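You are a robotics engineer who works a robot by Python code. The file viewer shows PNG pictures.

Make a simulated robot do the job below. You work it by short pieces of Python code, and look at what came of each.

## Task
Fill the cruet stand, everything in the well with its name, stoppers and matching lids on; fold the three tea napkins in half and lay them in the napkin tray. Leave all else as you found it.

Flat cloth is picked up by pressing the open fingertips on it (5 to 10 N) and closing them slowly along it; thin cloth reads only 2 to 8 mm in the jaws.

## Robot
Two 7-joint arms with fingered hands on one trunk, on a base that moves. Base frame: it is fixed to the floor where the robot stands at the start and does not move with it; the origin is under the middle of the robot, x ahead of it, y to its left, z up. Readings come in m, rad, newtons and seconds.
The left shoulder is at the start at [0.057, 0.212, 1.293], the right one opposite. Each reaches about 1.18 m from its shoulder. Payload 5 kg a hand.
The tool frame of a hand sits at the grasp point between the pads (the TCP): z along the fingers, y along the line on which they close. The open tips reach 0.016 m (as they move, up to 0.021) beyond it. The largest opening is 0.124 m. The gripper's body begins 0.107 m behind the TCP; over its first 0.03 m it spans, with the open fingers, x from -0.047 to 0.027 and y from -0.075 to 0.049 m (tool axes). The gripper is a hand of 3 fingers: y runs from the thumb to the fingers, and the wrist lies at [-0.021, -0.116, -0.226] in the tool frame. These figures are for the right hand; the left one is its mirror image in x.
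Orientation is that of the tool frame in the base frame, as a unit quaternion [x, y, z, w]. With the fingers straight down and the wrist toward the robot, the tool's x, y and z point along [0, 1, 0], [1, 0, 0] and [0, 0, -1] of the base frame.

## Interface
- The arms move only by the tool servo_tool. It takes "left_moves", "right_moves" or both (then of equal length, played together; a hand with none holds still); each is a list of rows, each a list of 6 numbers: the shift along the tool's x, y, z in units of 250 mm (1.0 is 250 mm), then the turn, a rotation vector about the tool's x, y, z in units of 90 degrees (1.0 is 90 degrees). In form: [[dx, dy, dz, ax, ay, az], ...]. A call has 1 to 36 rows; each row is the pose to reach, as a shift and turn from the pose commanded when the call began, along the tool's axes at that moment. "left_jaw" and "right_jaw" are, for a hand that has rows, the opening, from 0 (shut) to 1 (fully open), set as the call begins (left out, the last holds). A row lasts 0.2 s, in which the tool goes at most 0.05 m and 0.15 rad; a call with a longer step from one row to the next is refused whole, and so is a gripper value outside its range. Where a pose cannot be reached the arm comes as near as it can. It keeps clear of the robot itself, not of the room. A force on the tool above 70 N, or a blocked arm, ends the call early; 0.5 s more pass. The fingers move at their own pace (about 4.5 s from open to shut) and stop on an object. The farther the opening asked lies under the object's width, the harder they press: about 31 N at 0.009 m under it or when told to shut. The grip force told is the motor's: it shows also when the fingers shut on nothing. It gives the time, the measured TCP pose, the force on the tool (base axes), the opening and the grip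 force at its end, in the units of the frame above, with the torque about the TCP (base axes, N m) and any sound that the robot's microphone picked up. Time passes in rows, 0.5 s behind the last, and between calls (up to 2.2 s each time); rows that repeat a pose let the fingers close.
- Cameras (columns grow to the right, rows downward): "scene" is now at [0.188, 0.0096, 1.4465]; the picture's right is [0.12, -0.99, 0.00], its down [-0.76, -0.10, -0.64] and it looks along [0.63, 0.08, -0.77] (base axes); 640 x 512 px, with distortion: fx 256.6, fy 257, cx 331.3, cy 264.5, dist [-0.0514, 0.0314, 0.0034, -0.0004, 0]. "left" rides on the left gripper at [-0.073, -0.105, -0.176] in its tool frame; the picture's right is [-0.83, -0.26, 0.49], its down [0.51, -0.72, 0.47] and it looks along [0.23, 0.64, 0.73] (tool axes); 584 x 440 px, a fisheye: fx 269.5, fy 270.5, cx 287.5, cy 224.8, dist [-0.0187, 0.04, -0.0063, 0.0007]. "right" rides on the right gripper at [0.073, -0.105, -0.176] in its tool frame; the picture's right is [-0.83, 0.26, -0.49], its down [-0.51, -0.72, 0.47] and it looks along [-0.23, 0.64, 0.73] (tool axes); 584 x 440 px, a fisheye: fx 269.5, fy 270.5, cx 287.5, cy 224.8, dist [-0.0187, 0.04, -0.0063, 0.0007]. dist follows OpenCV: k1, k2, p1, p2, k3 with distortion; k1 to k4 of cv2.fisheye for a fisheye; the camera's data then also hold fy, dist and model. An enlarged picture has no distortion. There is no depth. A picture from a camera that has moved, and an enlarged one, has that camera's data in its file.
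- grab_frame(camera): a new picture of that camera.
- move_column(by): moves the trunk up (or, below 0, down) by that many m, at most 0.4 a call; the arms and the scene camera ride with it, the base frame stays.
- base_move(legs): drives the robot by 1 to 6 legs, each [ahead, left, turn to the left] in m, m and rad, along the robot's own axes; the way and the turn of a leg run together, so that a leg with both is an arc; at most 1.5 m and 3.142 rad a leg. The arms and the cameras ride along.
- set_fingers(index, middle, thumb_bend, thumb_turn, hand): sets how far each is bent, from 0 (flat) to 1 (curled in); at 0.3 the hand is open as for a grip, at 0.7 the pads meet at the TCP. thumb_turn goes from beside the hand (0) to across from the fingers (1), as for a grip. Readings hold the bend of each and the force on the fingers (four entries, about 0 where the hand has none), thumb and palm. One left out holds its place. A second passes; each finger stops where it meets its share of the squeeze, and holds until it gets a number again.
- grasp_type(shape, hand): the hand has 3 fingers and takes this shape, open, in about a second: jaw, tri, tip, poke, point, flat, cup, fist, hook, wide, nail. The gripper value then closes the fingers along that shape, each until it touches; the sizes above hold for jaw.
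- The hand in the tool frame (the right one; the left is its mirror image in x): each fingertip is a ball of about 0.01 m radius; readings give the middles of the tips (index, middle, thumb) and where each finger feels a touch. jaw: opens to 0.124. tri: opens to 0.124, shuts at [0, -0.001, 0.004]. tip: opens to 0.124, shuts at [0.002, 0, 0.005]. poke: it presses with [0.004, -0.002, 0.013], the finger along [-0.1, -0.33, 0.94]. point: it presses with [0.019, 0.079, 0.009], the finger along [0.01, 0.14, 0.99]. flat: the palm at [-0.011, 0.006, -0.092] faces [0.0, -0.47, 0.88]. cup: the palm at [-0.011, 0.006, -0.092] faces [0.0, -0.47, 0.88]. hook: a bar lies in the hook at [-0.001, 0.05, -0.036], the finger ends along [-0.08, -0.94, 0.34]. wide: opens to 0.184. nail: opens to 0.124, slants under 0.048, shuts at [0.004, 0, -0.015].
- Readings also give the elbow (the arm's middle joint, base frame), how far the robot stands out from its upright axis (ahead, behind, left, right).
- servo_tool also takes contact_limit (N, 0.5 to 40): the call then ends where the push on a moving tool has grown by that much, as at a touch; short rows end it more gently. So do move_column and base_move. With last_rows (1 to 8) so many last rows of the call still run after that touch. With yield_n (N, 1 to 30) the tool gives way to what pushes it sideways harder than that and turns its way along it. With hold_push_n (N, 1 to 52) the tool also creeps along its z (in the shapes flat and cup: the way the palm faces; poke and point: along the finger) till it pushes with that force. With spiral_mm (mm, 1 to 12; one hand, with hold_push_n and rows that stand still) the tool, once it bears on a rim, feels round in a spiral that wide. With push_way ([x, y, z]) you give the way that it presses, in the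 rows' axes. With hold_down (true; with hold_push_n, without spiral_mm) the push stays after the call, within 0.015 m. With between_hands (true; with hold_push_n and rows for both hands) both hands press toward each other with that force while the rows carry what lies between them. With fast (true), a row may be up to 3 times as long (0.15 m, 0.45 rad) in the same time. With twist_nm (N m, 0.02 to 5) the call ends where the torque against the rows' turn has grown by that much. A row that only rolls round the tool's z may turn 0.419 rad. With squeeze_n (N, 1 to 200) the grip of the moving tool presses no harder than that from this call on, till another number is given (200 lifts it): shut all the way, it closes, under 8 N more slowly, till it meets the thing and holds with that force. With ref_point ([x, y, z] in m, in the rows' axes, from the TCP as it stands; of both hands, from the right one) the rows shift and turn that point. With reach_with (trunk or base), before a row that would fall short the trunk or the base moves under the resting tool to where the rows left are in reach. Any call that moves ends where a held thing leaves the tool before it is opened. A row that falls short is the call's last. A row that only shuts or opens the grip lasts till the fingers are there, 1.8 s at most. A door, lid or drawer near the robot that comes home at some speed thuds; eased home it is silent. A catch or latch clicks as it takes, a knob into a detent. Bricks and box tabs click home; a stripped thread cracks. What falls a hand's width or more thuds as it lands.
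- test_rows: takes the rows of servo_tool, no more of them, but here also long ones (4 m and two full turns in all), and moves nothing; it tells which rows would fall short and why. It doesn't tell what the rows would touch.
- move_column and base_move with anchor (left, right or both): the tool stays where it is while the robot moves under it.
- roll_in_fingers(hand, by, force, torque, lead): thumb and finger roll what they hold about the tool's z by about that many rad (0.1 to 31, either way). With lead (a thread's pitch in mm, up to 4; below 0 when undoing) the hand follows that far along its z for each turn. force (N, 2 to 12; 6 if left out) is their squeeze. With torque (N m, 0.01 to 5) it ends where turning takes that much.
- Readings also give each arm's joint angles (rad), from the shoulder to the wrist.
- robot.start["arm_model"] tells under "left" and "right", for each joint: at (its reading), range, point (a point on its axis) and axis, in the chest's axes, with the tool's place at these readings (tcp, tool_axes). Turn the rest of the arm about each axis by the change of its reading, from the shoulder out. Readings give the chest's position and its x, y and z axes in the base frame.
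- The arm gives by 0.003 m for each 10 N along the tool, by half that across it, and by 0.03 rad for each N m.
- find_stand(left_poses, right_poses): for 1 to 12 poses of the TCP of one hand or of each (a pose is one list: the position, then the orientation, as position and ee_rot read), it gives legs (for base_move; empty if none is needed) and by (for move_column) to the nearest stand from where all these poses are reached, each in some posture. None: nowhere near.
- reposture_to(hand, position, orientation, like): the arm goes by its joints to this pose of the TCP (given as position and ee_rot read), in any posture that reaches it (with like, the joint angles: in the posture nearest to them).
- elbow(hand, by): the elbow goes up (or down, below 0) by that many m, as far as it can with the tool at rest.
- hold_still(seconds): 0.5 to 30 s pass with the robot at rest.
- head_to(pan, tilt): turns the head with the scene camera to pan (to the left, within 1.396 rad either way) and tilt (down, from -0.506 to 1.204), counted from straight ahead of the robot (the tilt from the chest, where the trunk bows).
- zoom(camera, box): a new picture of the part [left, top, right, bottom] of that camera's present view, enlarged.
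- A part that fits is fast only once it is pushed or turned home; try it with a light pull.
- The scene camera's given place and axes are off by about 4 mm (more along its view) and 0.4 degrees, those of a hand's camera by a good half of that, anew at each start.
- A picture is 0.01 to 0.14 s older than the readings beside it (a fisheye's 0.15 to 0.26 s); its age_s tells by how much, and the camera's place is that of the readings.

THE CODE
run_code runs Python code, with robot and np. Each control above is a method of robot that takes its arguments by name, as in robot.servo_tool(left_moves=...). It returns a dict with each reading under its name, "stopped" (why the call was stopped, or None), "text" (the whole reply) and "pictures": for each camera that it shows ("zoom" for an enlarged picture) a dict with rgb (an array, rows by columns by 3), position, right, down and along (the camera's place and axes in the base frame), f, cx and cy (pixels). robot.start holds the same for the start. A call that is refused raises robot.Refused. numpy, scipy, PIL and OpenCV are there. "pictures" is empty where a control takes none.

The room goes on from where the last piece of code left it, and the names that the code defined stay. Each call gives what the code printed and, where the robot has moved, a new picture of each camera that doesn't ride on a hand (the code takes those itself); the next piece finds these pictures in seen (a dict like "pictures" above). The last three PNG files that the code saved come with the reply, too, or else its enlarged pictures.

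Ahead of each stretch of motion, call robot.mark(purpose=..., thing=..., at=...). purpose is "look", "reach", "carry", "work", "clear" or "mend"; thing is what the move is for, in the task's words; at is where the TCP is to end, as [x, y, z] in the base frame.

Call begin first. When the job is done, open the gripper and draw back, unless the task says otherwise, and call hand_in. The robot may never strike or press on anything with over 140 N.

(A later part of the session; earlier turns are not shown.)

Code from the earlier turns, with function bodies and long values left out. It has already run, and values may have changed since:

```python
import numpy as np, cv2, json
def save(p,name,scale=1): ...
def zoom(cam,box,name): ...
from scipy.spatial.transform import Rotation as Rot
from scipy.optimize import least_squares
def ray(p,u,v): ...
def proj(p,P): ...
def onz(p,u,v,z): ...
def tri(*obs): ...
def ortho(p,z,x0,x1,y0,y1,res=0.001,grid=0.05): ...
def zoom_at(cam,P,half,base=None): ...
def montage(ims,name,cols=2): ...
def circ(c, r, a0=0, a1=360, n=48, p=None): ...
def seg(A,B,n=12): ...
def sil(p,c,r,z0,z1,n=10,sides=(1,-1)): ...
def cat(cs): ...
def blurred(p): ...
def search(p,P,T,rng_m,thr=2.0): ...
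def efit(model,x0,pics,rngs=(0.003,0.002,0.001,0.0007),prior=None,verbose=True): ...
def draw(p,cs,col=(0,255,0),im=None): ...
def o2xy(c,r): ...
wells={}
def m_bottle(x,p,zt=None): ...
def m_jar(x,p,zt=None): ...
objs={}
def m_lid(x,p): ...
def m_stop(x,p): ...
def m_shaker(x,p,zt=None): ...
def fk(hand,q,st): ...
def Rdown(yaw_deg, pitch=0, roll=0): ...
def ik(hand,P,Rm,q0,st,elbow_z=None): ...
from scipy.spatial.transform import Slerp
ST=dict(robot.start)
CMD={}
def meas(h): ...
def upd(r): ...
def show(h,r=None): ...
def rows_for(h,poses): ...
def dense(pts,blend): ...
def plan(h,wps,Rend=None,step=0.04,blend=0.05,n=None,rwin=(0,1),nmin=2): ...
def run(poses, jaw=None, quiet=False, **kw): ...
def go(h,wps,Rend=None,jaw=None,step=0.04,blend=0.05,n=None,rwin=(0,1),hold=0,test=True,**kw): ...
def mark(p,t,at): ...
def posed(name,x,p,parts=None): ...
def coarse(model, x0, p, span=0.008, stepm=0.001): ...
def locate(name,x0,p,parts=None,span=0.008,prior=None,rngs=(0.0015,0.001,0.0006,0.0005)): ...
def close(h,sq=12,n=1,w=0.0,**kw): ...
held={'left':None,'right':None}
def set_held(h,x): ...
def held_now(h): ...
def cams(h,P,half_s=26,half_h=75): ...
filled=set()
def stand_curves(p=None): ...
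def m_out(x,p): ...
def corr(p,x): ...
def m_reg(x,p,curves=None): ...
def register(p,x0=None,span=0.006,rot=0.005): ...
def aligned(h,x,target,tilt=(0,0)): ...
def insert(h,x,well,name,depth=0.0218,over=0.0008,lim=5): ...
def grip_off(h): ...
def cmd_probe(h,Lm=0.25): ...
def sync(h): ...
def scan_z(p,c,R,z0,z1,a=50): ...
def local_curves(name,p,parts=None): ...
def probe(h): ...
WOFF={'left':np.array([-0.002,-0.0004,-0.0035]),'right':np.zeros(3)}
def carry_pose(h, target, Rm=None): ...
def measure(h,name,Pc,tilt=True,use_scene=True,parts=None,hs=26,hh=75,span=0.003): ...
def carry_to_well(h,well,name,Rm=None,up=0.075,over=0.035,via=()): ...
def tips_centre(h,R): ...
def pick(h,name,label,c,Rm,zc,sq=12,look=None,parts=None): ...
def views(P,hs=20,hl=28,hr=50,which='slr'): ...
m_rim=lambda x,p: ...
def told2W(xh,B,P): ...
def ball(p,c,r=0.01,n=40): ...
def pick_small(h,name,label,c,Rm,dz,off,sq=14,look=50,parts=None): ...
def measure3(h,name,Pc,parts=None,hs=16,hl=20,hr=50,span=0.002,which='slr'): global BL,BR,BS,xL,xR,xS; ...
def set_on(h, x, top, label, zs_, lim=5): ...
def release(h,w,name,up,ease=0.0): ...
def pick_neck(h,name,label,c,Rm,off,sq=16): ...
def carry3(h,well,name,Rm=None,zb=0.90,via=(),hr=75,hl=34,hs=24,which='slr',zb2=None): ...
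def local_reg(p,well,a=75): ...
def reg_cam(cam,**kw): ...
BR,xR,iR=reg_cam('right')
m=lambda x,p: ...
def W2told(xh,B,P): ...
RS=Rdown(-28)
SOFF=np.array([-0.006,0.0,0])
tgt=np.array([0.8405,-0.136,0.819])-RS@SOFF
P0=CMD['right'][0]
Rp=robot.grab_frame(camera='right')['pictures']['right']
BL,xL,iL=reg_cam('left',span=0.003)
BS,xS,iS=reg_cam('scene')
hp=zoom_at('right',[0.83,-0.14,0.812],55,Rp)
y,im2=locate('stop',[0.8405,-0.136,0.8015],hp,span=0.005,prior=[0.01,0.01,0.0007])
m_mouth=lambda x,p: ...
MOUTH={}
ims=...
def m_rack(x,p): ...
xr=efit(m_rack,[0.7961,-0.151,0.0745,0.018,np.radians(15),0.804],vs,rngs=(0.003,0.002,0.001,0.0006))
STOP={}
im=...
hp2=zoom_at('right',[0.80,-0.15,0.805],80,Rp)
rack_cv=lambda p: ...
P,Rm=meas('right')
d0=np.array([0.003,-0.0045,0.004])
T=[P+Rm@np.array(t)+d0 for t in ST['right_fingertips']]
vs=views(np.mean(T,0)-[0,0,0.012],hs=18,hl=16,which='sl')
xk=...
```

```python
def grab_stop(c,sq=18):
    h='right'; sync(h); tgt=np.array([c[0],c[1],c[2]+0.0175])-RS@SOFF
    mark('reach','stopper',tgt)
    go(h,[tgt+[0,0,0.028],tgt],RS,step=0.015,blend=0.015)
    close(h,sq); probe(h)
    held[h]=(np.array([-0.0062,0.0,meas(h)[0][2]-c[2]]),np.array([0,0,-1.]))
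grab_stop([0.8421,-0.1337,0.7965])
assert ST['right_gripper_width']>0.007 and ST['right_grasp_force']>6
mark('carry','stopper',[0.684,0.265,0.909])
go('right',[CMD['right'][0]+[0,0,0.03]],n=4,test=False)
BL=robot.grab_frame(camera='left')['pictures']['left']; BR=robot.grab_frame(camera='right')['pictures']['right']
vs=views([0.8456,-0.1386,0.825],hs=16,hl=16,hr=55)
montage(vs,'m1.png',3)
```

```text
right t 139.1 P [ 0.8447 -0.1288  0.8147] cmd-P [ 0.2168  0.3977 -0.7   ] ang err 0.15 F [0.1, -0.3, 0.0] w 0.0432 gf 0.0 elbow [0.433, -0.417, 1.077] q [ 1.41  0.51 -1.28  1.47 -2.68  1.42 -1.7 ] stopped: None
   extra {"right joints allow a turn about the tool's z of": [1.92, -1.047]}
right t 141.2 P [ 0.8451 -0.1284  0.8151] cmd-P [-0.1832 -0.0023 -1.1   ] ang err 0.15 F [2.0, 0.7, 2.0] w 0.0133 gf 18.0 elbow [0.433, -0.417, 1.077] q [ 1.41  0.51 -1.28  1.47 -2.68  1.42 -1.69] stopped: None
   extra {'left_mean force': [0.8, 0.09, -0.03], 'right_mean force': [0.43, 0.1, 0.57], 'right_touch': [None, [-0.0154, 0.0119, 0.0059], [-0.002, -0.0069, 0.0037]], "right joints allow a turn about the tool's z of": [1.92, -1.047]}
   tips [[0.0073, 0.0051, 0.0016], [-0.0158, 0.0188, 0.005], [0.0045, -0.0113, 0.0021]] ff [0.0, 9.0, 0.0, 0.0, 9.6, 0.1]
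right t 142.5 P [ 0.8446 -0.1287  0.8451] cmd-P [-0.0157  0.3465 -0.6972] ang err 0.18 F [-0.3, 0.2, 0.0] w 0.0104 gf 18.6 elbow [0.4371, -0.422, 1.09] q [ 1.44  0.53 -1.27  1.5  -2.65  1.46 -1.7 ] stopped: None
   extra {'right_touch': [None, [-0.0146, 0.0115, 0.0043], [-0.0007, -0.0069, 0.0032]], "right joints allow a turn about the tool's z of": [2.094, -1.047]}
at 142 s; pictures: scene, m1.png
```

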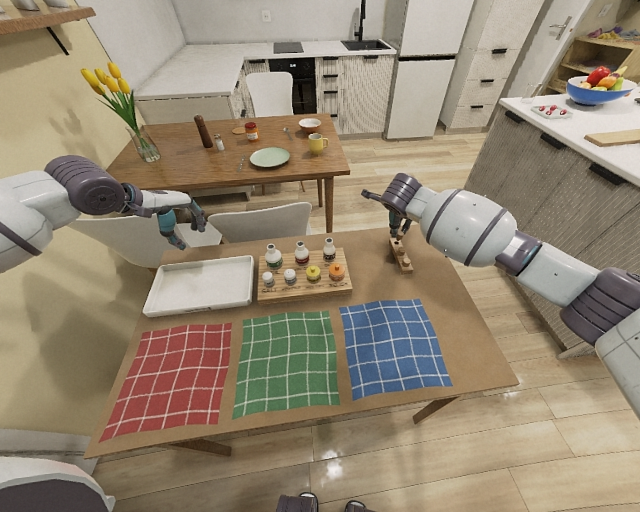

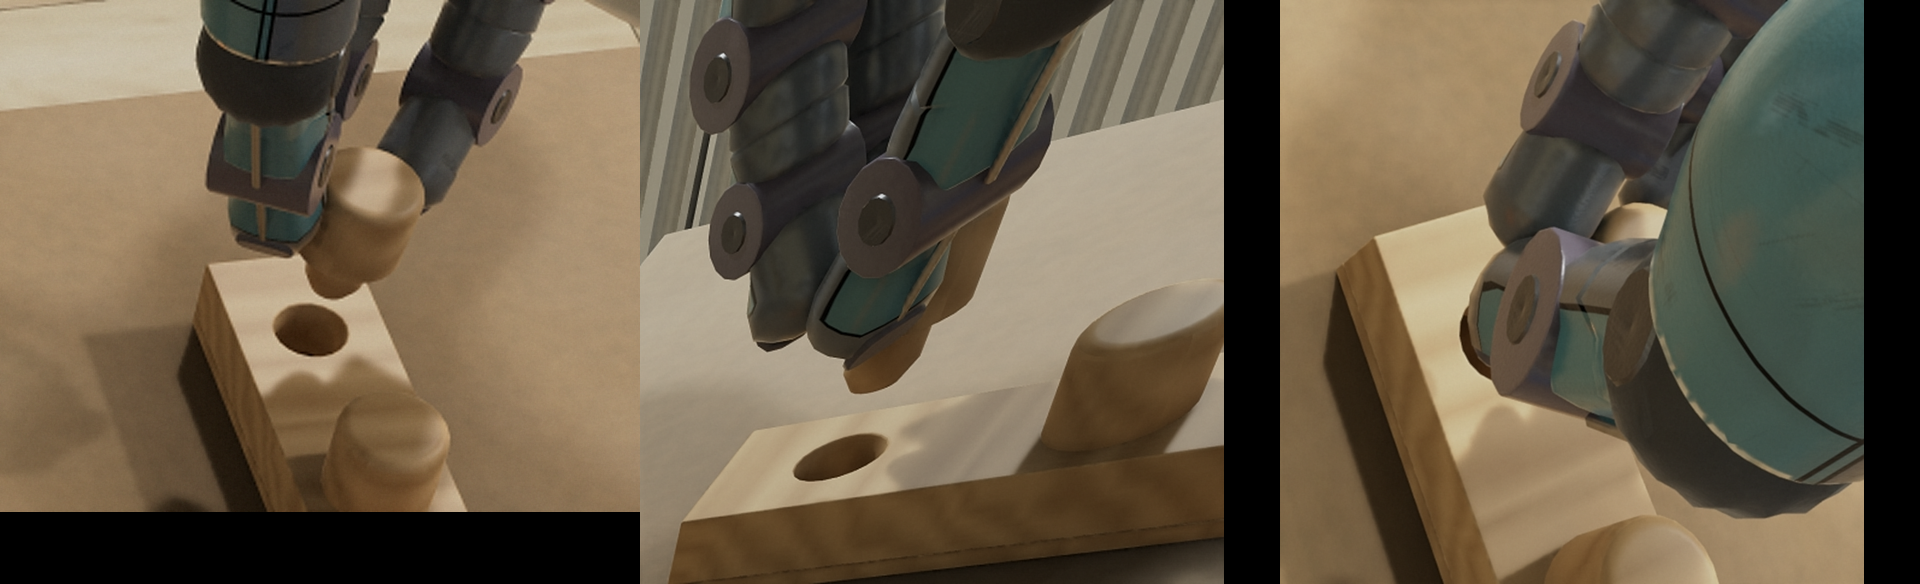

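```python
def stop_curves(x,p,rs=0.0078,ls=0.014,rt=None,parts=('head','stem')):
    c=np.array(x[:3]); Rm=Rot.from_rotvec([x[3],x[4],0]).as_matrix(); q={'position':Rm.T@(np.array(p['position'])-c)}; R=0.0123; O=[0,0]; cs=[]
    rt=rs if rt is None else rt
    if 'head' in parts: cs+=[circ([0,0,0.001],R-0.0003,-80,80,20,q),circ([0,0,0.0203],R-0.001,110,250,16,q)]+sil(q,O,R,0.003,0.018,8)
    if 'stem' in parts:
        cs+=[circ([0,0,-ls],rt,-80,80,20,q)]
        a=sil(q,O,rs,-0.004,-0.003,2); b=sil(q,O,rt,-ls+0.002,-ls+0.003,2)
        cs+=[seg(a[i][0][0],b[i][0][0],8) for i in range(2)]
    return [(P@Rm.T+c,T@Rm.T) for P,T in cs]
P,Rm=meas('right'); d0=np.array([0.003,-0.0045,0.005])
c0=P+Rm@np.array([-0.0077,0.0023,0.0175])+d0; print(c0)
def big(p,k=1.6):
    return cv2.resize(p if isinstance(p,np.ndarray) else p['rgb'],None,fx=k,fy=k,interpolation=cv2.INTER_CUBIC)
vs=views(c0,hs=10,hl=10,which='sl')
montage([big(draw(p,stop_curves([*c0,0,0],p))) for p in vs],'m1.png',2)
```

```text
[ 0.846  -0.1411  0.8326]
at 142 s; pictures: none, as the robot has not moved
```

View /workdir/runs/start0/m1.png

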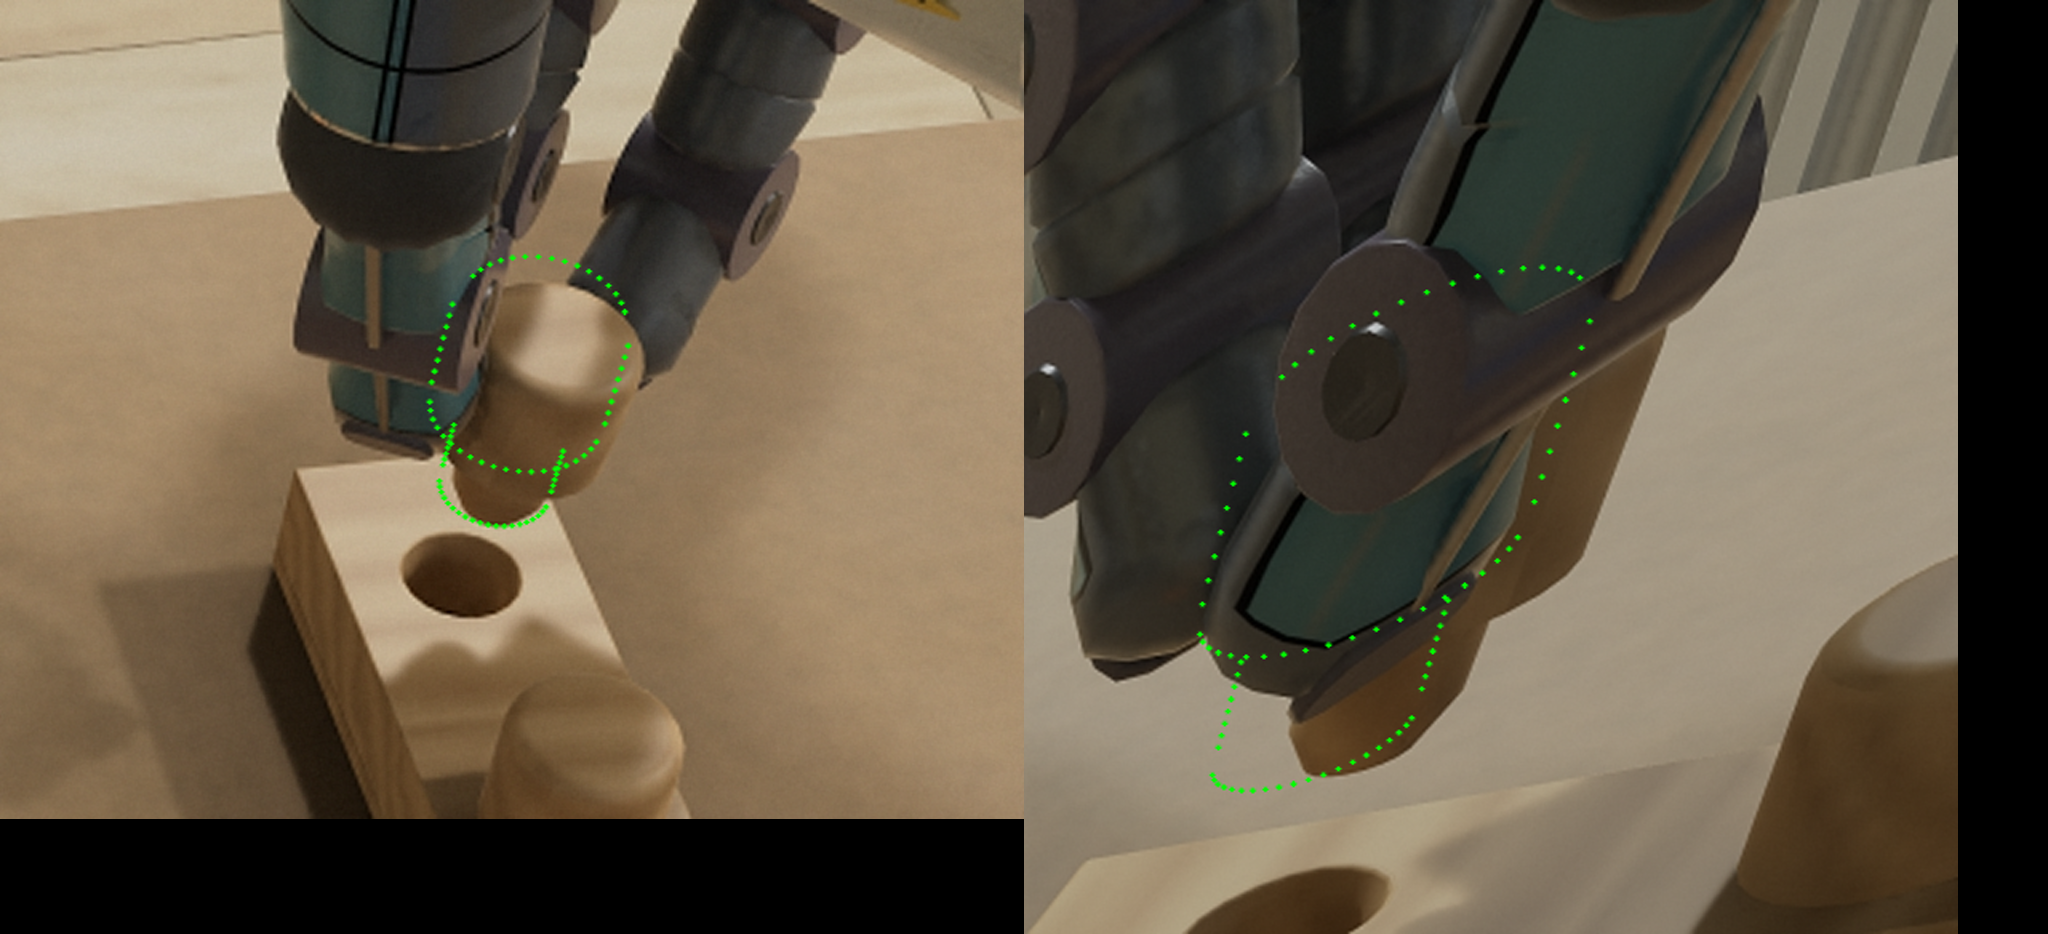

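```python
print(ST['right_fingertips'],ST['right_touch'],ST['right_bend'],ST['right_finger forces'])
mS=lambda x,p:stop_curves(x,p,rs=0.008,ls=0.014,rt=0.0064)
def fit_manual(pts,x0,model):
    # pts: [(pic,[(u,v),...])]: outline points, matched to the nearest model point
    def res(x):
        o=[]
        for p,q in pts:
            P,T=cat(model(x,p)); uv=proj(p,P); t=proj(p,P+T*1e-4)-uv; t/=np.linalg.norm(t,axis=1)[:,None]
            sc=((x[:3]-p['position'])@p['along'])/p['f']*1000
            for a in q:
                d=uv-a; i=np.argmin((d**2).sum(1)); o.append((d[i,0]*t[i,1]-d[i,1]*t[i,0])*sc)
        return np.r_[o,np.array(x[3:5])*1.0]
    s=least_squares(res,x0,x_scale=0.001,loss='soft_l1',f_scale=0.3); print('manual',s.x,np.abs(s.fun).max()); return s.x
q0=np.array([(510,289),(545,283),(590,290),(625,315),(642,355),(630,405),(610,455),(585,488),(560,497),(500,525),(470,513),(530,517)])/1.6
q1=(np.array([(1660,340),(1620,450),(1585,550),(1540,594),(1500,614),(1478,650),(1400,752),(1350,772),(1315,775)])-[1024,0])/1.6
x=fit_manual([(vs[0],q0),(vs[1],q1)],np.r_[c0+[-0.004,-0.002,0],0,0],mS)
print('tool frame',Rm.T@(x[:3]-d0-P),np.degrees(x[3:]))
montage([big(draw(p,mS(x,p))) for p in vs],'m3.png',2)
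```

```text
[[0.0081, 0.0031, 0.0018], [-0.0157, 0.0176, 0.0044], [0.0034, -0.0134, 0.0026]] [None, [-0.0146, 0.0115, 0.0043], [-0.0007, -0.0069, 0.0032]] [0.72, 0.64, 0.67, 1.0] [0.0, 10.5, 0.0, 0.0, 13.6, 0.1]
manual [ 0.8412 -0.1426  0.8323  0.0038 -0.0709] 2.1952384804626024
tool frame [-0.0112 -0.0013  0.0178] [ 0.2166 -4.0598]
at 142 s; pictures: none, as the robot has not moved
```

View /workdir/runs/start0/m3.png

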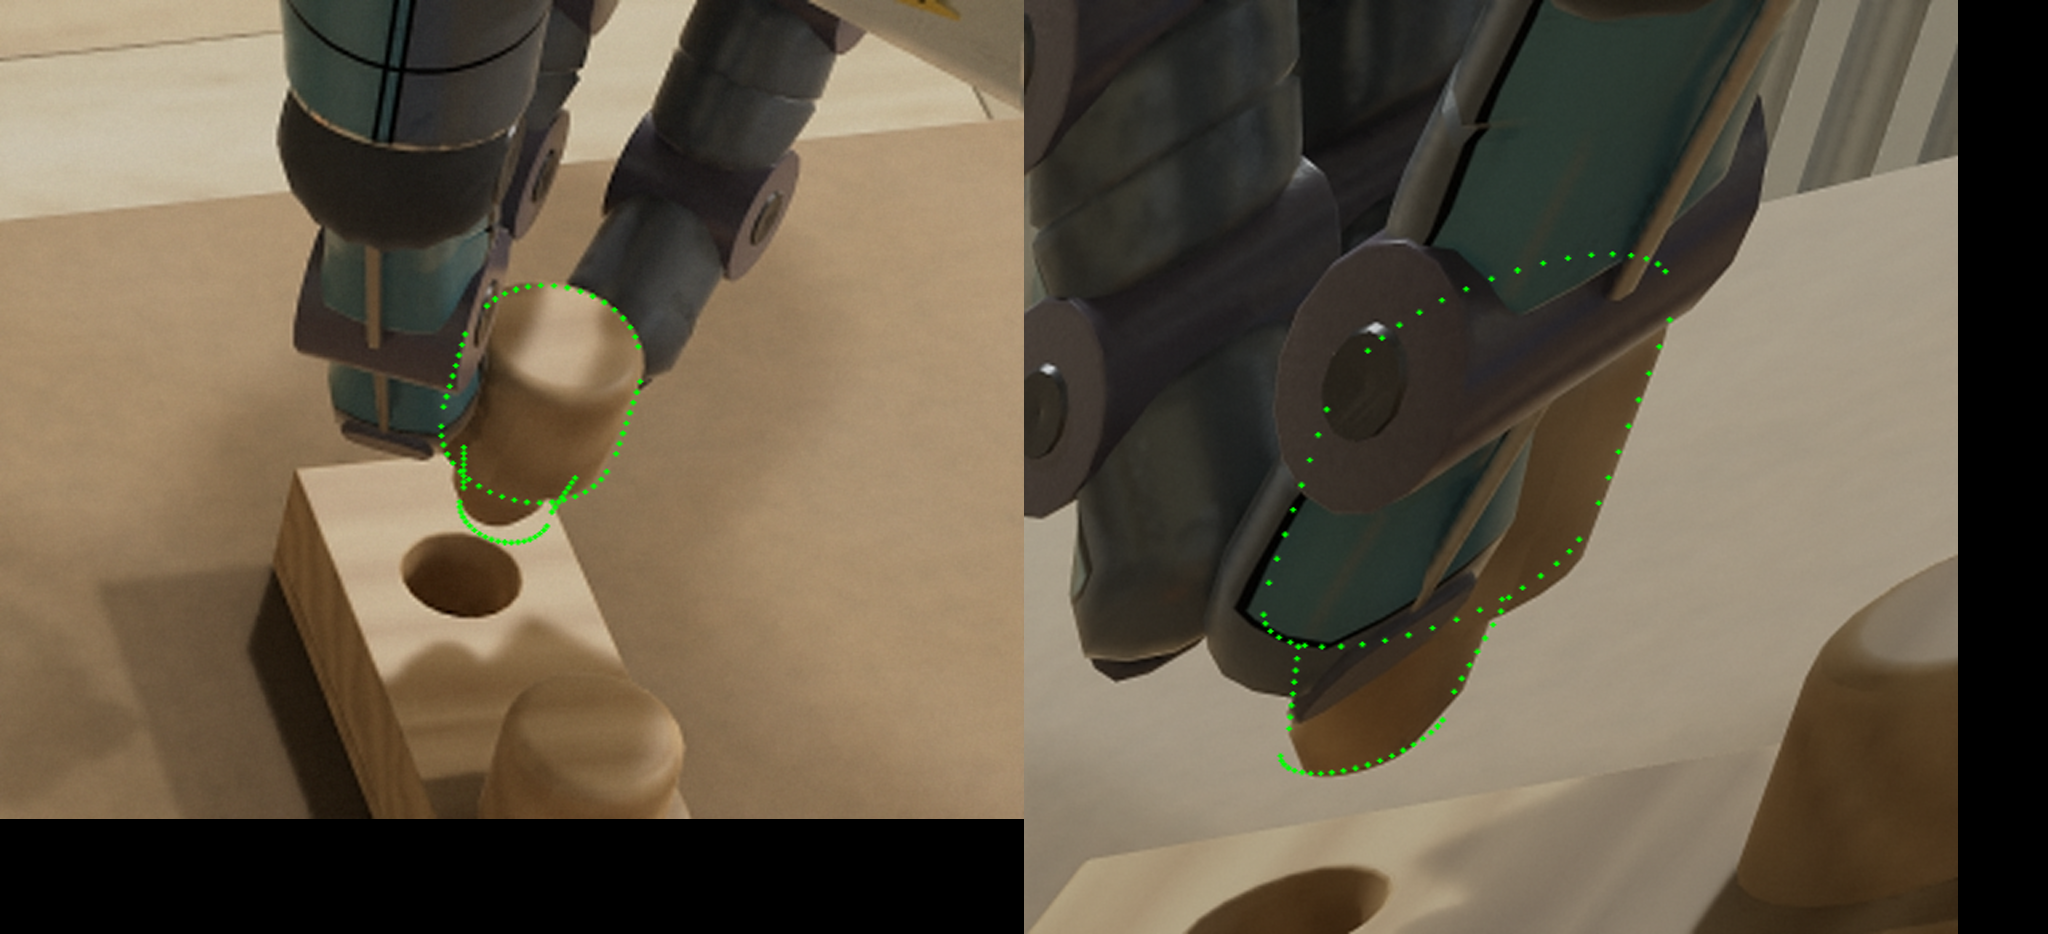

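```python
STEM=[0.0078,0.009,0.0058,0.013]
def stop_curves(x,p,st=None,parts=('head','stem')):
    rs,l1,rt,ls=STEM if st is None else st
    c=np.array(x[:3]); Rm=Rot.from_rotvec([x[3],x[4],0]).as_matrix(); q={'position':Rm.T@(np.array(p['position'])-c)}; R=0.0123; O=[0,0]; cs=[]
    if 'head' in parts: cs+=[circ([0,0,0.0005],R-0.0002,-85,85,24,q),circ([0,0,0.0203],R-0.001,100,260,20,q)]+sil(q,O,R,0.002,0.018,8)
    if 'stem' in parts: cs+=[circ([0,0,-ls],rt,-55,55,14,q),circ([0,0,-l1],rs,60,90,4,q),circ([0,0,-l1],rs,-90,-60,4,q)]+sil(q,O,rs,-l1,-0.004,5)
    return [(P@Rm.T+c,T@Rm.T) for P,T in cs]
q0=np.array([(510,289),(545,283),(590,290),(625,315),(642,355),(630,405),(610,455),(585,488),(565,496),(500,525),(480,520),(520,521),(455,480),(547,503)])/1.6
q1=(np.array([(1660,340),(1620,450),(1585,550),(1540,594),(1505,612),(1478,650),(1468,682),(1400,752),(1350,772),(1320,776),(1290,728)])-[1024,0])/1.6
def res(z):
    o=[]
    for p,q in [(vs[0],q0),(vs[1],q1)]:
        P_,T_=cat(stop_curves(z[:5],p,z[5:])); uv=proj(p,P_); t=proj(p,P_+T_*1e-4)-uv; t/=np.linalg.norm(t,axis=1)[:,None]
        sc=((z[:3]-p['position'])@p['along'])/p['f']*1000
        for a in q:
            d=uv-a; i=np.argmin((d**2).sum(1)); o.append((d[i,0]*t[i,1]-d[i,1]*t[i,0])*sc)
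    return np.r_[o,(z[5:]-STEM)*150]
s=least_squares(res,np.r_[x[:3],0.05,-0.1,STEM],x_scale=0.001,loss='soft_l1',f_scale=0.2); z=s.x; print(z,np.abs(s.fun).max(),np.degrees(z[3:5]))
print('tool frame',Rm.T@(z[:3]-d0-P))
vs=views(c0,hs=10,hl=10,which='sl')
montage([big(draw(p,stop_curves(z[:5],p,z[5:]))) for p in vs],'m3.png',2)
```

```text
[ 0.8412 -0.1423  0.8328  0.0335 -0.0762  0.008   0.0094  0.0023  0.017 ] 1.5439823322932593 [ 1.9219 -4.3677]
tool frame [-0.011  -0.0014  0.0173]
at 142 s; pictures: none, as the robot has not moved
```

View /workdir/runs/start0/m3.png

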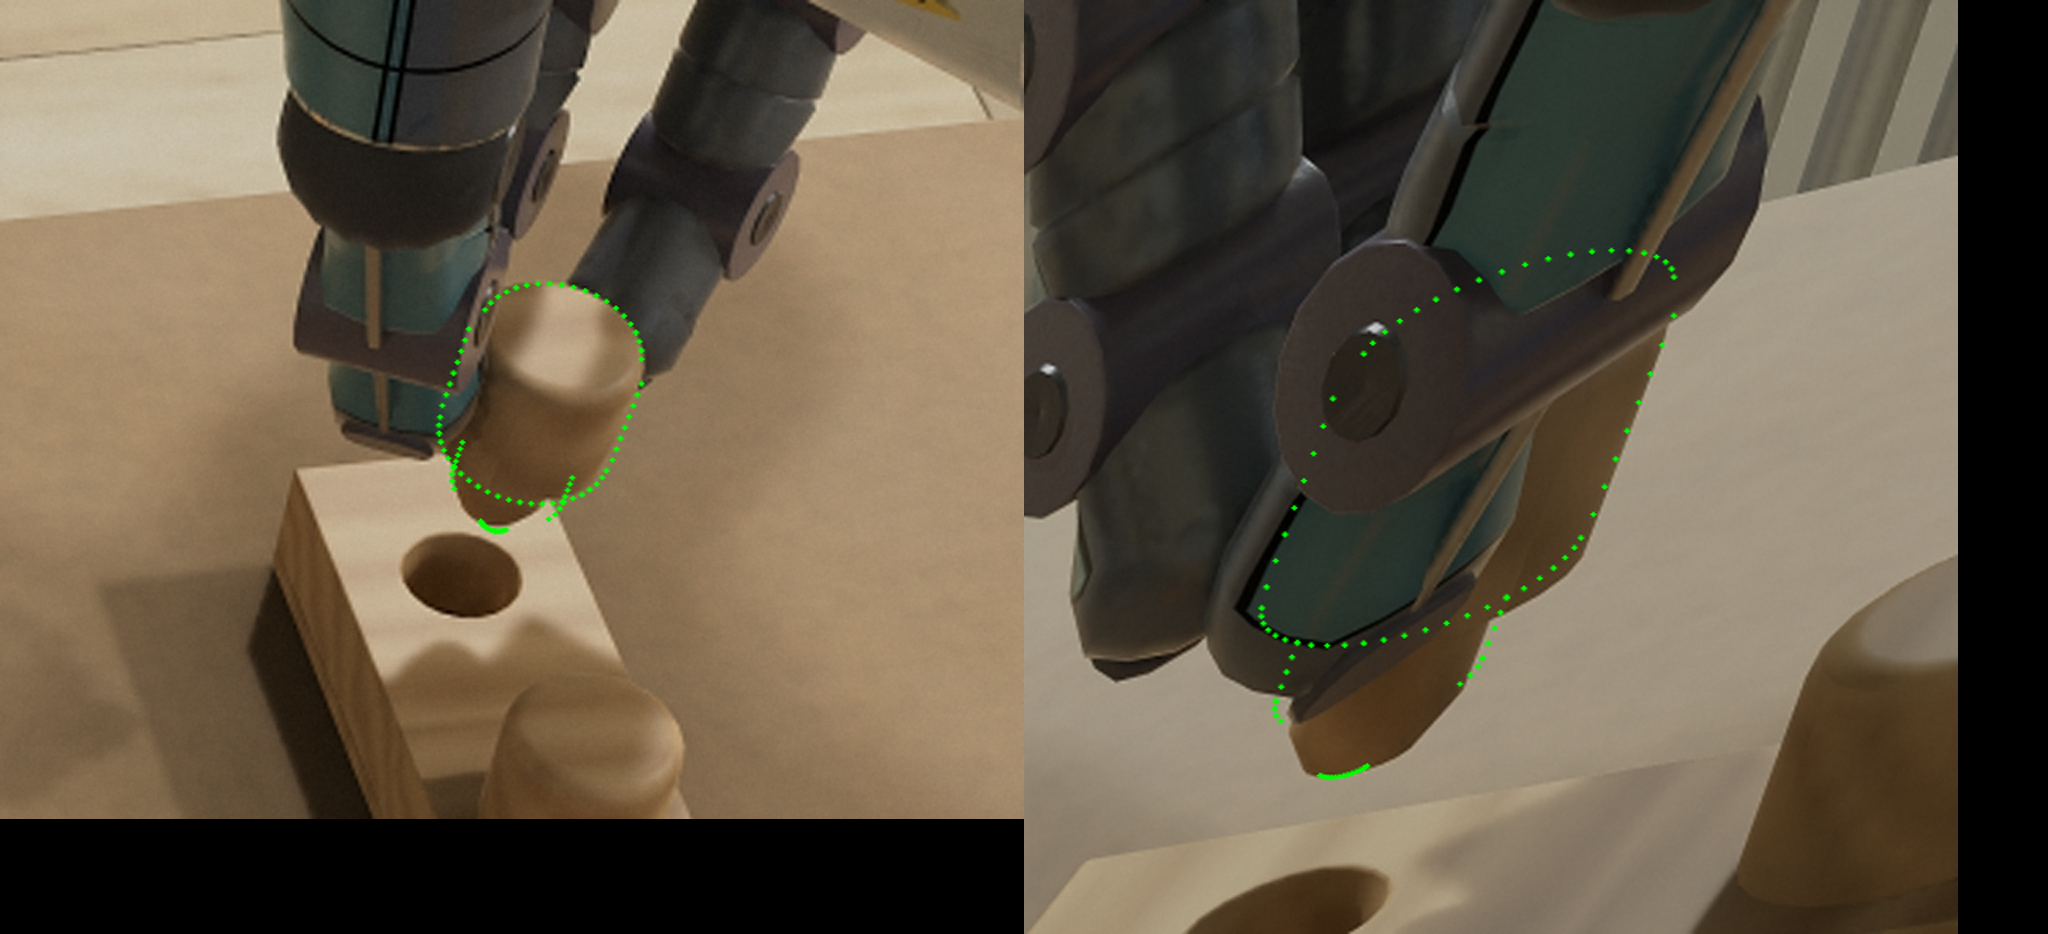

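```python
STEM=[0.0075,0.010,0.0048,0.0142]
held['right']=(np.array([-0.011,-0.0014,0.0173]),np.array([0,0,-1.]))
WOFF['right']=np.array([-0.004,0.005,-0.004])
def carry_stop(k,zc,Rm):
    P,Rn=carry_pose('right',MOUTH[k]+[0,0,0.0215]+WOFF['right'],Rm); P0=CMD['right'][0]
    mark('carry','stopper',P-[0,0,0.0215])
    go('right',[[P0[0],P0[1],zc],[P[0],P[1],max(zc,P[2]+0.012)],P],Rn,blend=0.035,rwin=(0.2,0.9))
    print(ST['right_fingertips'],ST['right_finger forces'])
def measure_stop(k,x0=None,rngs=(0.0025,0.0015,0.001,0.0006)):
    global BL,BR,BS,xL,xR,xS
    BL,xL,iL=reg_cam('left',span=0.003); BR,xR,iR=reg_cam('right'); BS,xS,iS=reg_cam('scene')
    xs=held_now('right'); xe=xs.copy(); xe[:3]=told2W(xR,BR,xs[:3]); print('   expected',xe)
    vs=views(MOUTH[k]+[0,0,0.014],hs=11,hl=18,hr=50)
    cv=lambda p:[circ(MOUTH[k],0.0117,-100,100,24,p),circ(MOUTH[k],0.0086,-100,100,24,p)]+sil(p,MOUTH[k][:2],0.0117,MOUTH[k][2]-0.014,MOUTH[k][2]-0.002,6)
    vs=[corr(p,efit(lambda x,p:m_reg(x,p,cv),np.zeros(3),[p],rngs=(0.001,0.0006),prior=[0.0007]*3,verbose=False)) for p in vs]
    x=efit(stop_curves,xe if x0 is None else x0,vs[:2],rngs=rngs,prior=[0.004]*3+[0.05]*2)
    print('stopper minus mouth',(x[:3]-MOUTH[k])*1000,'tilt',np.degrees(x[3:]))
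    montage([big(draw(p,cv(p),(255,0,0),im=draw(p,stop_curves(x,p))),1.2) for p in vs],'m1.png',3)
    return x,vs
carry_stop('soy',0.945,Rdown(-15))
x,vs=measure_stop('soy')
```

```text
right t 144.5 P [ 0.7895 -0.0144  0.9448] cmd-P [-54.9246 114.1636 -15.6586] ang err 5.36 F [0.1, 0.0, -0.1] w 0.0 gf 10.1 elbow [0.4731, -0.3871, 1.1332] q [ 1.56  0.45 -1.32  1.69 -2.56  1.64 -1.66] stopped: stopped in row 7 (right hand): the held thing left the tool; the commanded pose is now the measured one
   extra {"right joints allow a turn about the tool's z of": [4.887, -1.222], 'heard': 'thud', 'stopped in row 7 (right hand)': 'the held thing left the tool; the commanded pose is now the measured one'}
[[0.0089, 0.0067, 0.0047], [-0.0159, 0.0075, 0.0032], [0.0006, -0.0075, 0.0031]] [0.0, 0.0, 0.0, 0.0, 0.0, 0.0]
   fit [ 0.0009 -0.004   0.0037  0.0009 -0.0004 -0.011 ] med res mm 0.03 n 195
   fit [ 0.0008 -0.0025  0.0013  0.0006 -0.0096 -0.0011] med res mm 0.16 n 150
   fit [ 0.0006  0.0001 -0.0008  0.     -0.0001 -0.    ] med res mm 0.01 n 189
   expected [ 0.7869 -0.0266  0.9294  0.0011 -0.0016]
   fit [ 0.7869 -0.0266  0.9294  0.0011 -0.0016] med res mm 0.00 n 5
stopper minus mouth [  52.5159 -111.1394   35.0185] tilt [ 0.0654 -0.0941]
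at 144 s; pictures: scene
```

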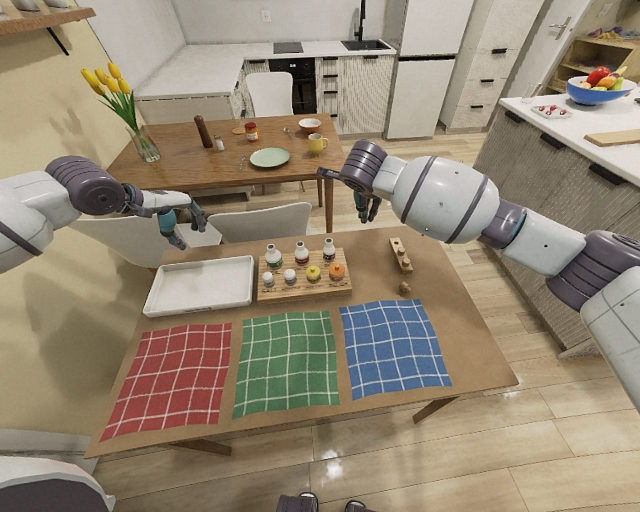

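```python
held['right']=None; probe('right')
print(onz(BS,404,288,0.795))
c=onz(BS,404,288,0.795)
vs=views(c,hs=16,hl=24,hr=40)
za=robot.zoom(camera='scene',box=[250,215,450,375])['pictures']['zoom']
montage(vs,'d1.png',3); montage([za,BR],'d2.png')
```

```text
[ 0.6586 -0.1578  0.795 ]
at 144 s; pictures: scene, d1.png, d2.png
```

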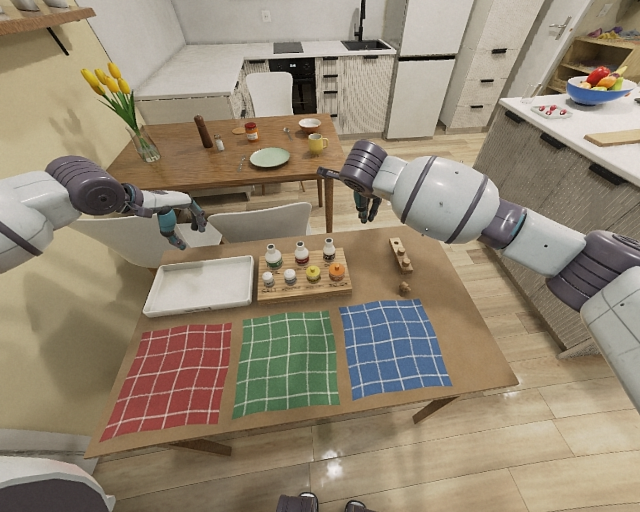

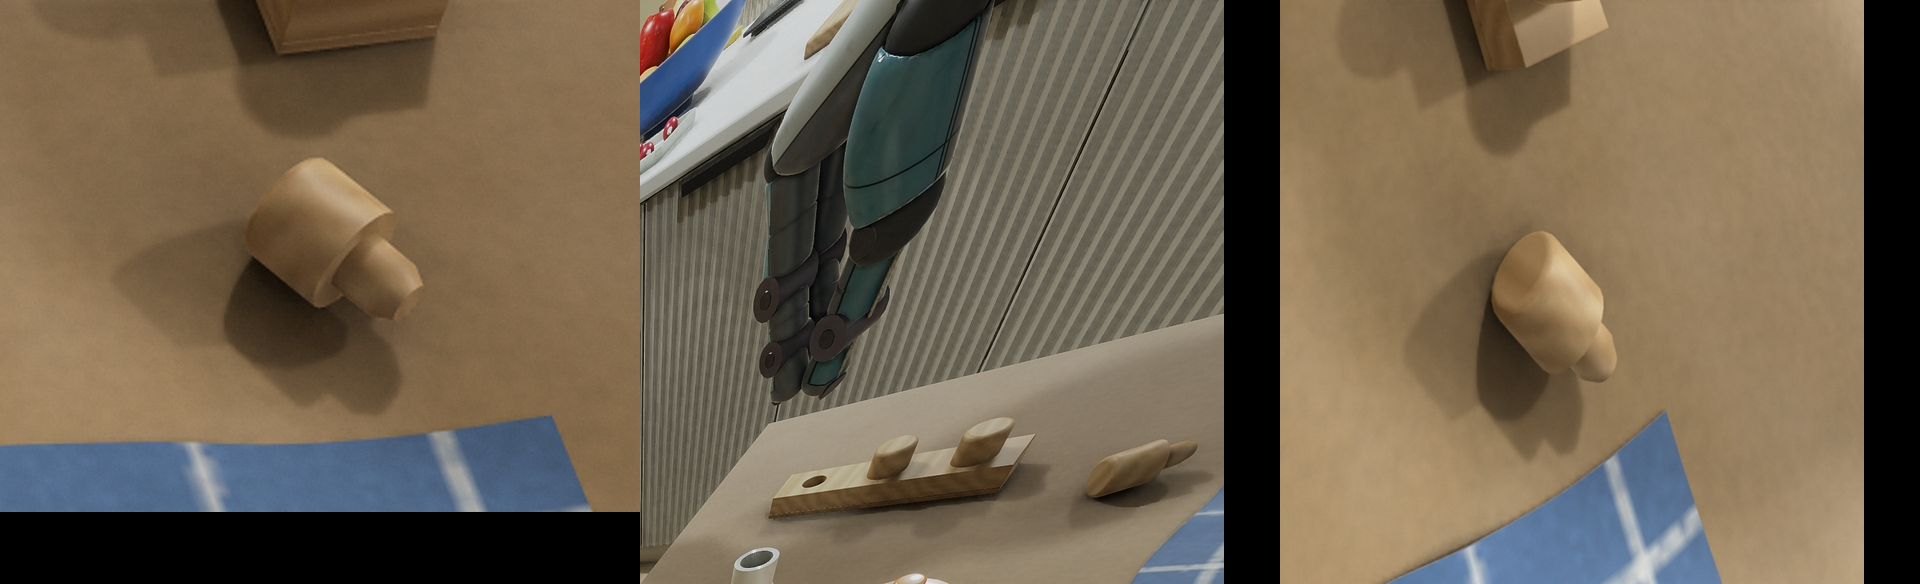

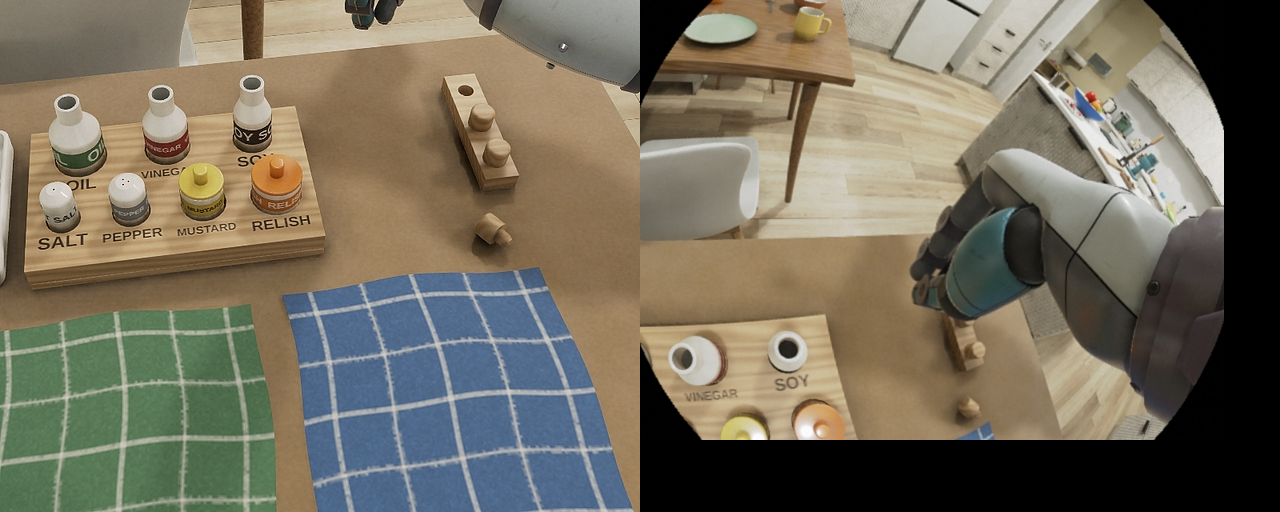

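```python
def stop_curves_ax(c,ax,p,st=None):
    rs,l1,rt,ls=STEM if st is None else st
    ax=np.array(ax,float); ax/=np.linalg.norm(ax); Rm=Rot.align_vectors([ax],[[0,0,1.]])[0].as_matrix()
    q={'position':Rm.T@(np.array(p['position'])-c)}; R=0.0123; O=[0,0]; above=q['position'][2]>0.01
    cs=sil(q,O,R,0.002,0.017,10)
    if above: cs+=[circ([0,0,0.0005],R-0.0002,-85,85,24,q),circ([0,0,0.0203],R-0.001,100,260,20,q),circ([0,0,-ls],rt,-60,60,12,q)]+sil(q,O,rs,-l1,-0.006,4)
    else: cs+=[circ([0,0,0.0],R,-100,100,30,q),circ([0,0,0.0203],R-0.001,-80,80,20,q),circ([0,0,-ls],rt,0,360,24,q)]+sil(q,O,rs,-l1,-0.002,6)
    return [(P@Rm.T+c,T@Rm.T) for P,T in cs]
cS=onz(vs[0],352,257,0.796); tS=onz(vs[0],408,303,0.796); print(cS,tS,np.degrees(np.arctan2(*(cS-tS)[[1,0]])))
mL=lambda x,p:stop_curves_ax(np.array(x[:3]),[np.cos(x[3]),np.sin(x[3]),0],p,x[4:8])
x0=np.r_[cS,np.arctan2(*(cS-tS)[[1,0]]),STEM]
xl_=efit(mL,x0,vs[:1],rngs=(0.0015,0.001,0.0006),prior=[1,1,1e-5,1,0.002,0.002,0.002,0.003])
print(np.degrees(xl_[3]))
montage([draw(p,mL(xl_,p)) for p in vs],'d1.png',3)
# arm feasibility
def Rside(hdeg,a):
    h=np.array([np.cos(np.radians(hdeg)),np.sin(np.radians(hdeg)),0]); a=np.radians(a); Zb=np.array([0,0,1.])
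    z=np.cos(a)*h-np.sin(a)*Zb; x=np.sin(a)*h+np.cos(a)*Zb; return np.stack([x,np.cross(z,x),z],1)
def Rpick(axdeg,a):
    s=-np.array([np.cos(np.radians(axdeg)),np.sin(np.radians(axdeg)),0]); a=np.radians(a); Zb=np.array([0,0,1.])
    z=-np.cos(a)*Zb+np.sin(a)*s; x=-np.cos(a)*s-np.sin(a)*Zb; return np.stack([x,np.cross(z,x),z],1)
q0=np.array(ST['right_joint angles'])
for a in (0,15,25):
    Rp_=Rpick(np.degrees(xl_[3]),a); q,e,pts=ik('right',np.array([0.664,-0.148,0.80]),Rp_,q0,ST,1.08)
    print('pick',a,q.round(2),round(e,4),'elbow',pts[3].round(2),'wrist',pts[5].round(2),'cam',(np.array([0.664,-0.148,0.80])+Rp_@[0.073,-0.105,-0.176]).round(3))
    for hd in (20,40,60,80,100,120):
        Ri=Rside(hd,a); sl=Slerp([0,1],Rot.from_matrix([Rp_,Ri])); qq=q.copy(); worst=0; jump=0
        for t in np.linspace(0,1,16)[1:]:
            Pt=np.array([0.664,-0.148,0.95])*(1-t)+t*np.array([0.73,0.09,0.93]); qn,e,pts=ik('right',Pt,sl(t).as_matrix(),qq,ST,1.08); jump=max(jump,np.abs(qn-qq).max()); qq=qn; worst=max(worst,e)
        print('    h',hd,qq.round(2),'worst',round(worst,4),'jump',round(jump,2),'turn',round(np.degrees(Rot.from_matrix(Rp_.T@Ri).magnitude())),'elbow',pts[3].round(2),'wrist',pts[5].round(2))
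```

```text
[ 0.6586 -0.1639  0.796 ] [ 0.6486 -0.1744  0.796 ] 46.50606123417927
   fit [ 0.6581 -0.1641  0.796   0.8233  0.0069  0.01    0.0046  0.0141] med res mm 0.07 n 95
47.17018269139387
pick 0 [ 1.37  0.68 -1.45  1.92 -2.68  1.74 -1.19] 0.0 elbow [ 0.39 -0.49  1.08] wrist [ 0.56 -0.08  1.03] cam [ 0.637 -0.023  0.976]
    h 20 [ 1.92 -0.07 -2.46  1.7  -2.86  1.95  0.96] worst 0.0001 jump 0.3 turn 93 elbow [ 0.53 -0.16  1.25] wrist [0.48 0.12 0.91]
    h 40 [ 2.07 -0.11 -2.57  1.83 -2.86  1.75  1.06] worst 0.0234 jump 0.44 turn 90 elbow [ 0.53 -0.14  1.32] wrist [0.47 0.09 0.94]
    h 60 [ 0.35 -0.4  -0.02  1.82 -2.34  0.52 -2.73] worst 0.014 jump 2.3 turn 91 elbow [ 0.08 -0.02  0.85] wrist [ 0.52 -0.05  0.91]
    h 80 [ 0.78  0.48 -0.8   1.72 -2.86  0.09 -1.24] worst 0.0002 jump 0.33 turn 95 elbow [ 0.25 -0.41  0.9 ] wrist [ 0.58 -0.11  0.91]
    h 100 [ 1.4   0.64 -1.6   1.53 -2.36 -0.38 -1.25] worst 0.0 jump 0.34 turn 101 elbow [ 0.4  -0.47  1.08] wrist [ 0.66 -0.15  0.91]
    h 120 [ 0.86  0.09 -0.24  1.25 -1.43  1.25 -3.  ] worst 0.0002 jump 0.54 turn 111 elbow [ 0.31 -0.25  0.89] wrist [ 0.74 -0.16  0.91]
pick 15 [ 1.41  0.57 -1.47  1.78 -2.59  1.93 -1.35] 0.0 elbow [ 0.42 -0.44  1.08] wrist [ 0.6  -0.04  1.02] cam [0.666 0.009 0.951]
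    h 20 [ 1.89  0.08 -2.26  1.79 -2.86  1.87  0.63] worst 0.0001 jump 0.26 turn 93 elbow [ 0.53 -0.22  1.24] wrist [0.48 0.12 0.97]
    h 40 [ 2.15 -0.04 -2.57  1.91 -2.86  1.56  0.88] worst 0.0086 jump 0.35 turn 90 elbow [ 0.53 -0.17  1.36] wrist [0.48 0.06 0.98]
    h 60 [ 2.27 -0.03 -2.57  1.96 -2.86  1.32  0.78] worst 0.0398 jump 0.63 turn 91 elbow [ 0.52 -0.18  1.41] wrist [0.5  0.05 1.03]
    h 80 [ 0.9   0.56 -0.91  1.82 -2.86  0.37 -1.25] worst 0.0001 jump 0.22 turn 95 elbow [ 0.29 -0.44  0.94] wrist [ 0.58 -0.11  0.97]
    h 100 [ 1.3   0.67 -1.34  1.63 -0.84  0.14 -3.  ] worst 0.0001 jump 0.99 turn 101 elbow [ 0.38 -0.48  1.06] wrist [ 0.65 -0.15  0.97]
    h 120 [ 1.02  0.38 -0.69  1.36 -1.26  0.95 -3.  ] worst 0.0002 jump 0.53 turn 111 elbow [ 0.35 -0.37  0.95] wrist [ 0.74 -0.16  0.97]
pick 25 [ 1.48  0.5  -1.55  1.68 -2.5   2.01 -1.41] 0.0 elbow [ 0.45 -0.41  1.1 ] wrist [ 0.63 -0.01  1.01] cam [0.683 0.026 0.929]
    h 20 [ 1.82  0.17 -2.07  1.83 -2.86  1.85  0.37] worst 0.0002 jump 0.35 turn 93 elbow [ 0.53 -0.26  1.21] wrist [0.49 0.13 1.01]
    h 40 [ 2.16  0.05 -2.51  1.94 -2.86  1.46  0.68] worst 0.0002 jump 0.33 turn 90 elbow [ 0.53 -0.22  1.36] wrist [0.49 0.04 1.01]
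    h 60 [ 2.3   0.03 -2.57  1.97 -2.86  1.18  0.62] worst 0.0258 jump 0.68 turn 91 elbow [ 0.52 -0.21  1.43] wrist [0.51 0.03 1.05]
    h 80 [ 1.05  0.61 -1.05  1.86 -2.86  0.55 -1.22] worst 0.0001 jump 0.29 turn 95 elbow [ 0.32 -0.46  0.98] wrist [ 0.58 -0.1   1.01]
    h 100 [ 1.36  0.68 -1.37  1.69 -1.77  0.22 -2.13] worst 0.0001 jump 0.31 turn 101 elbow [ 0.39 -0.49  1.08] wrist [ 0.65 -0.14  1.01]
    h 120 [ 1.24  0.53 -1.06  1.44 -1.14  0.73 -3.  ] worst 0.0001 jump 0.3 turn 111 elbow [ 0.39 -0.43  1.03] wrist [ 0.74 -0.15  1.01]
at 144 s; pictures: d1.png
```

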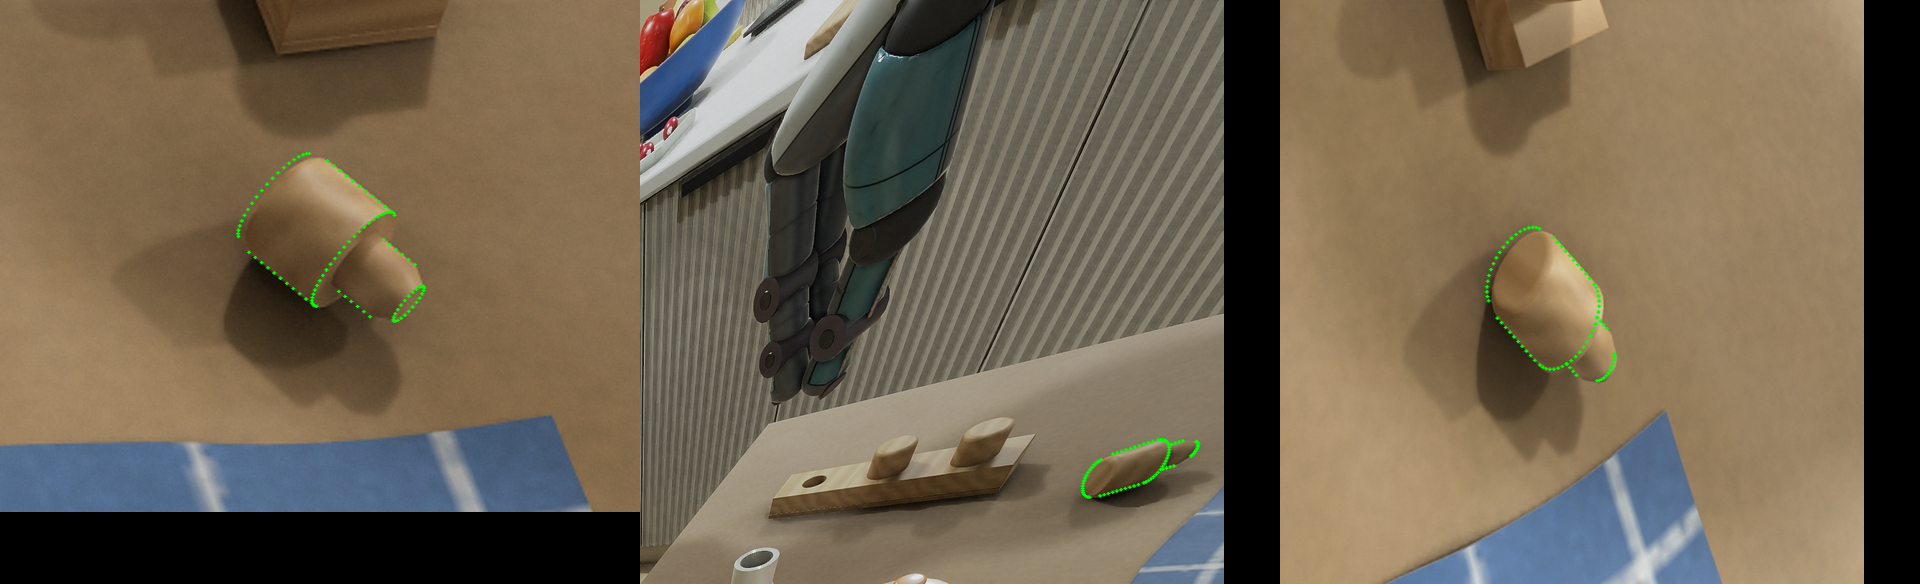

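```python
AX=47.2; A=15; axv=np.array([np.cos(np.radians(AX)),np.sin(np.radians(AX)),0])
cW=np.array([0.6581,-0.1641,0.796]); gW=cW+axv*0.0105; gT=gW+[-0.004,0.004,-0.004]
Rp_=Rpick(AX,A); tgt=gT-Rp_@np.array([0.003,0,0.005])
def chain_test(h,poses):
    t=robot.test_rows(**{h+'_moves':[[float(v) for v in r] for r in rows_for(h,poses)]}); return t['text'].split('\n')[0]
for hd in (75,82,90,97,105):
    Ri=Rside(hd,A); sl=Slerp([0,1],Rot.from_matrix([Rp_,Ri])); Pe=np.array([0.728,0.085,0.925])
    ps=plan('right',[tgt+[0,0,0.06]],Rp_,n=6)+[(tgt,Rp_),(tgt+[0,0,0.06],Rp_)]+[((tgt+[0,0,0.12])*(1-t)+t*(Pe+[0,0,0.02]),sl(t).as_matrix()) for t in np.linspace(0,1,16)]+[(Pe,Ri),(Pe-[0,0,0.025],Ri)]
    print(hd,chain_test('right',ps))
```

```text
75 every row is in reach
82 every row is in reach
90 every row is in reach
97 every row is in reach
105 every row is in reach
at 144 s; pictures: scene
```

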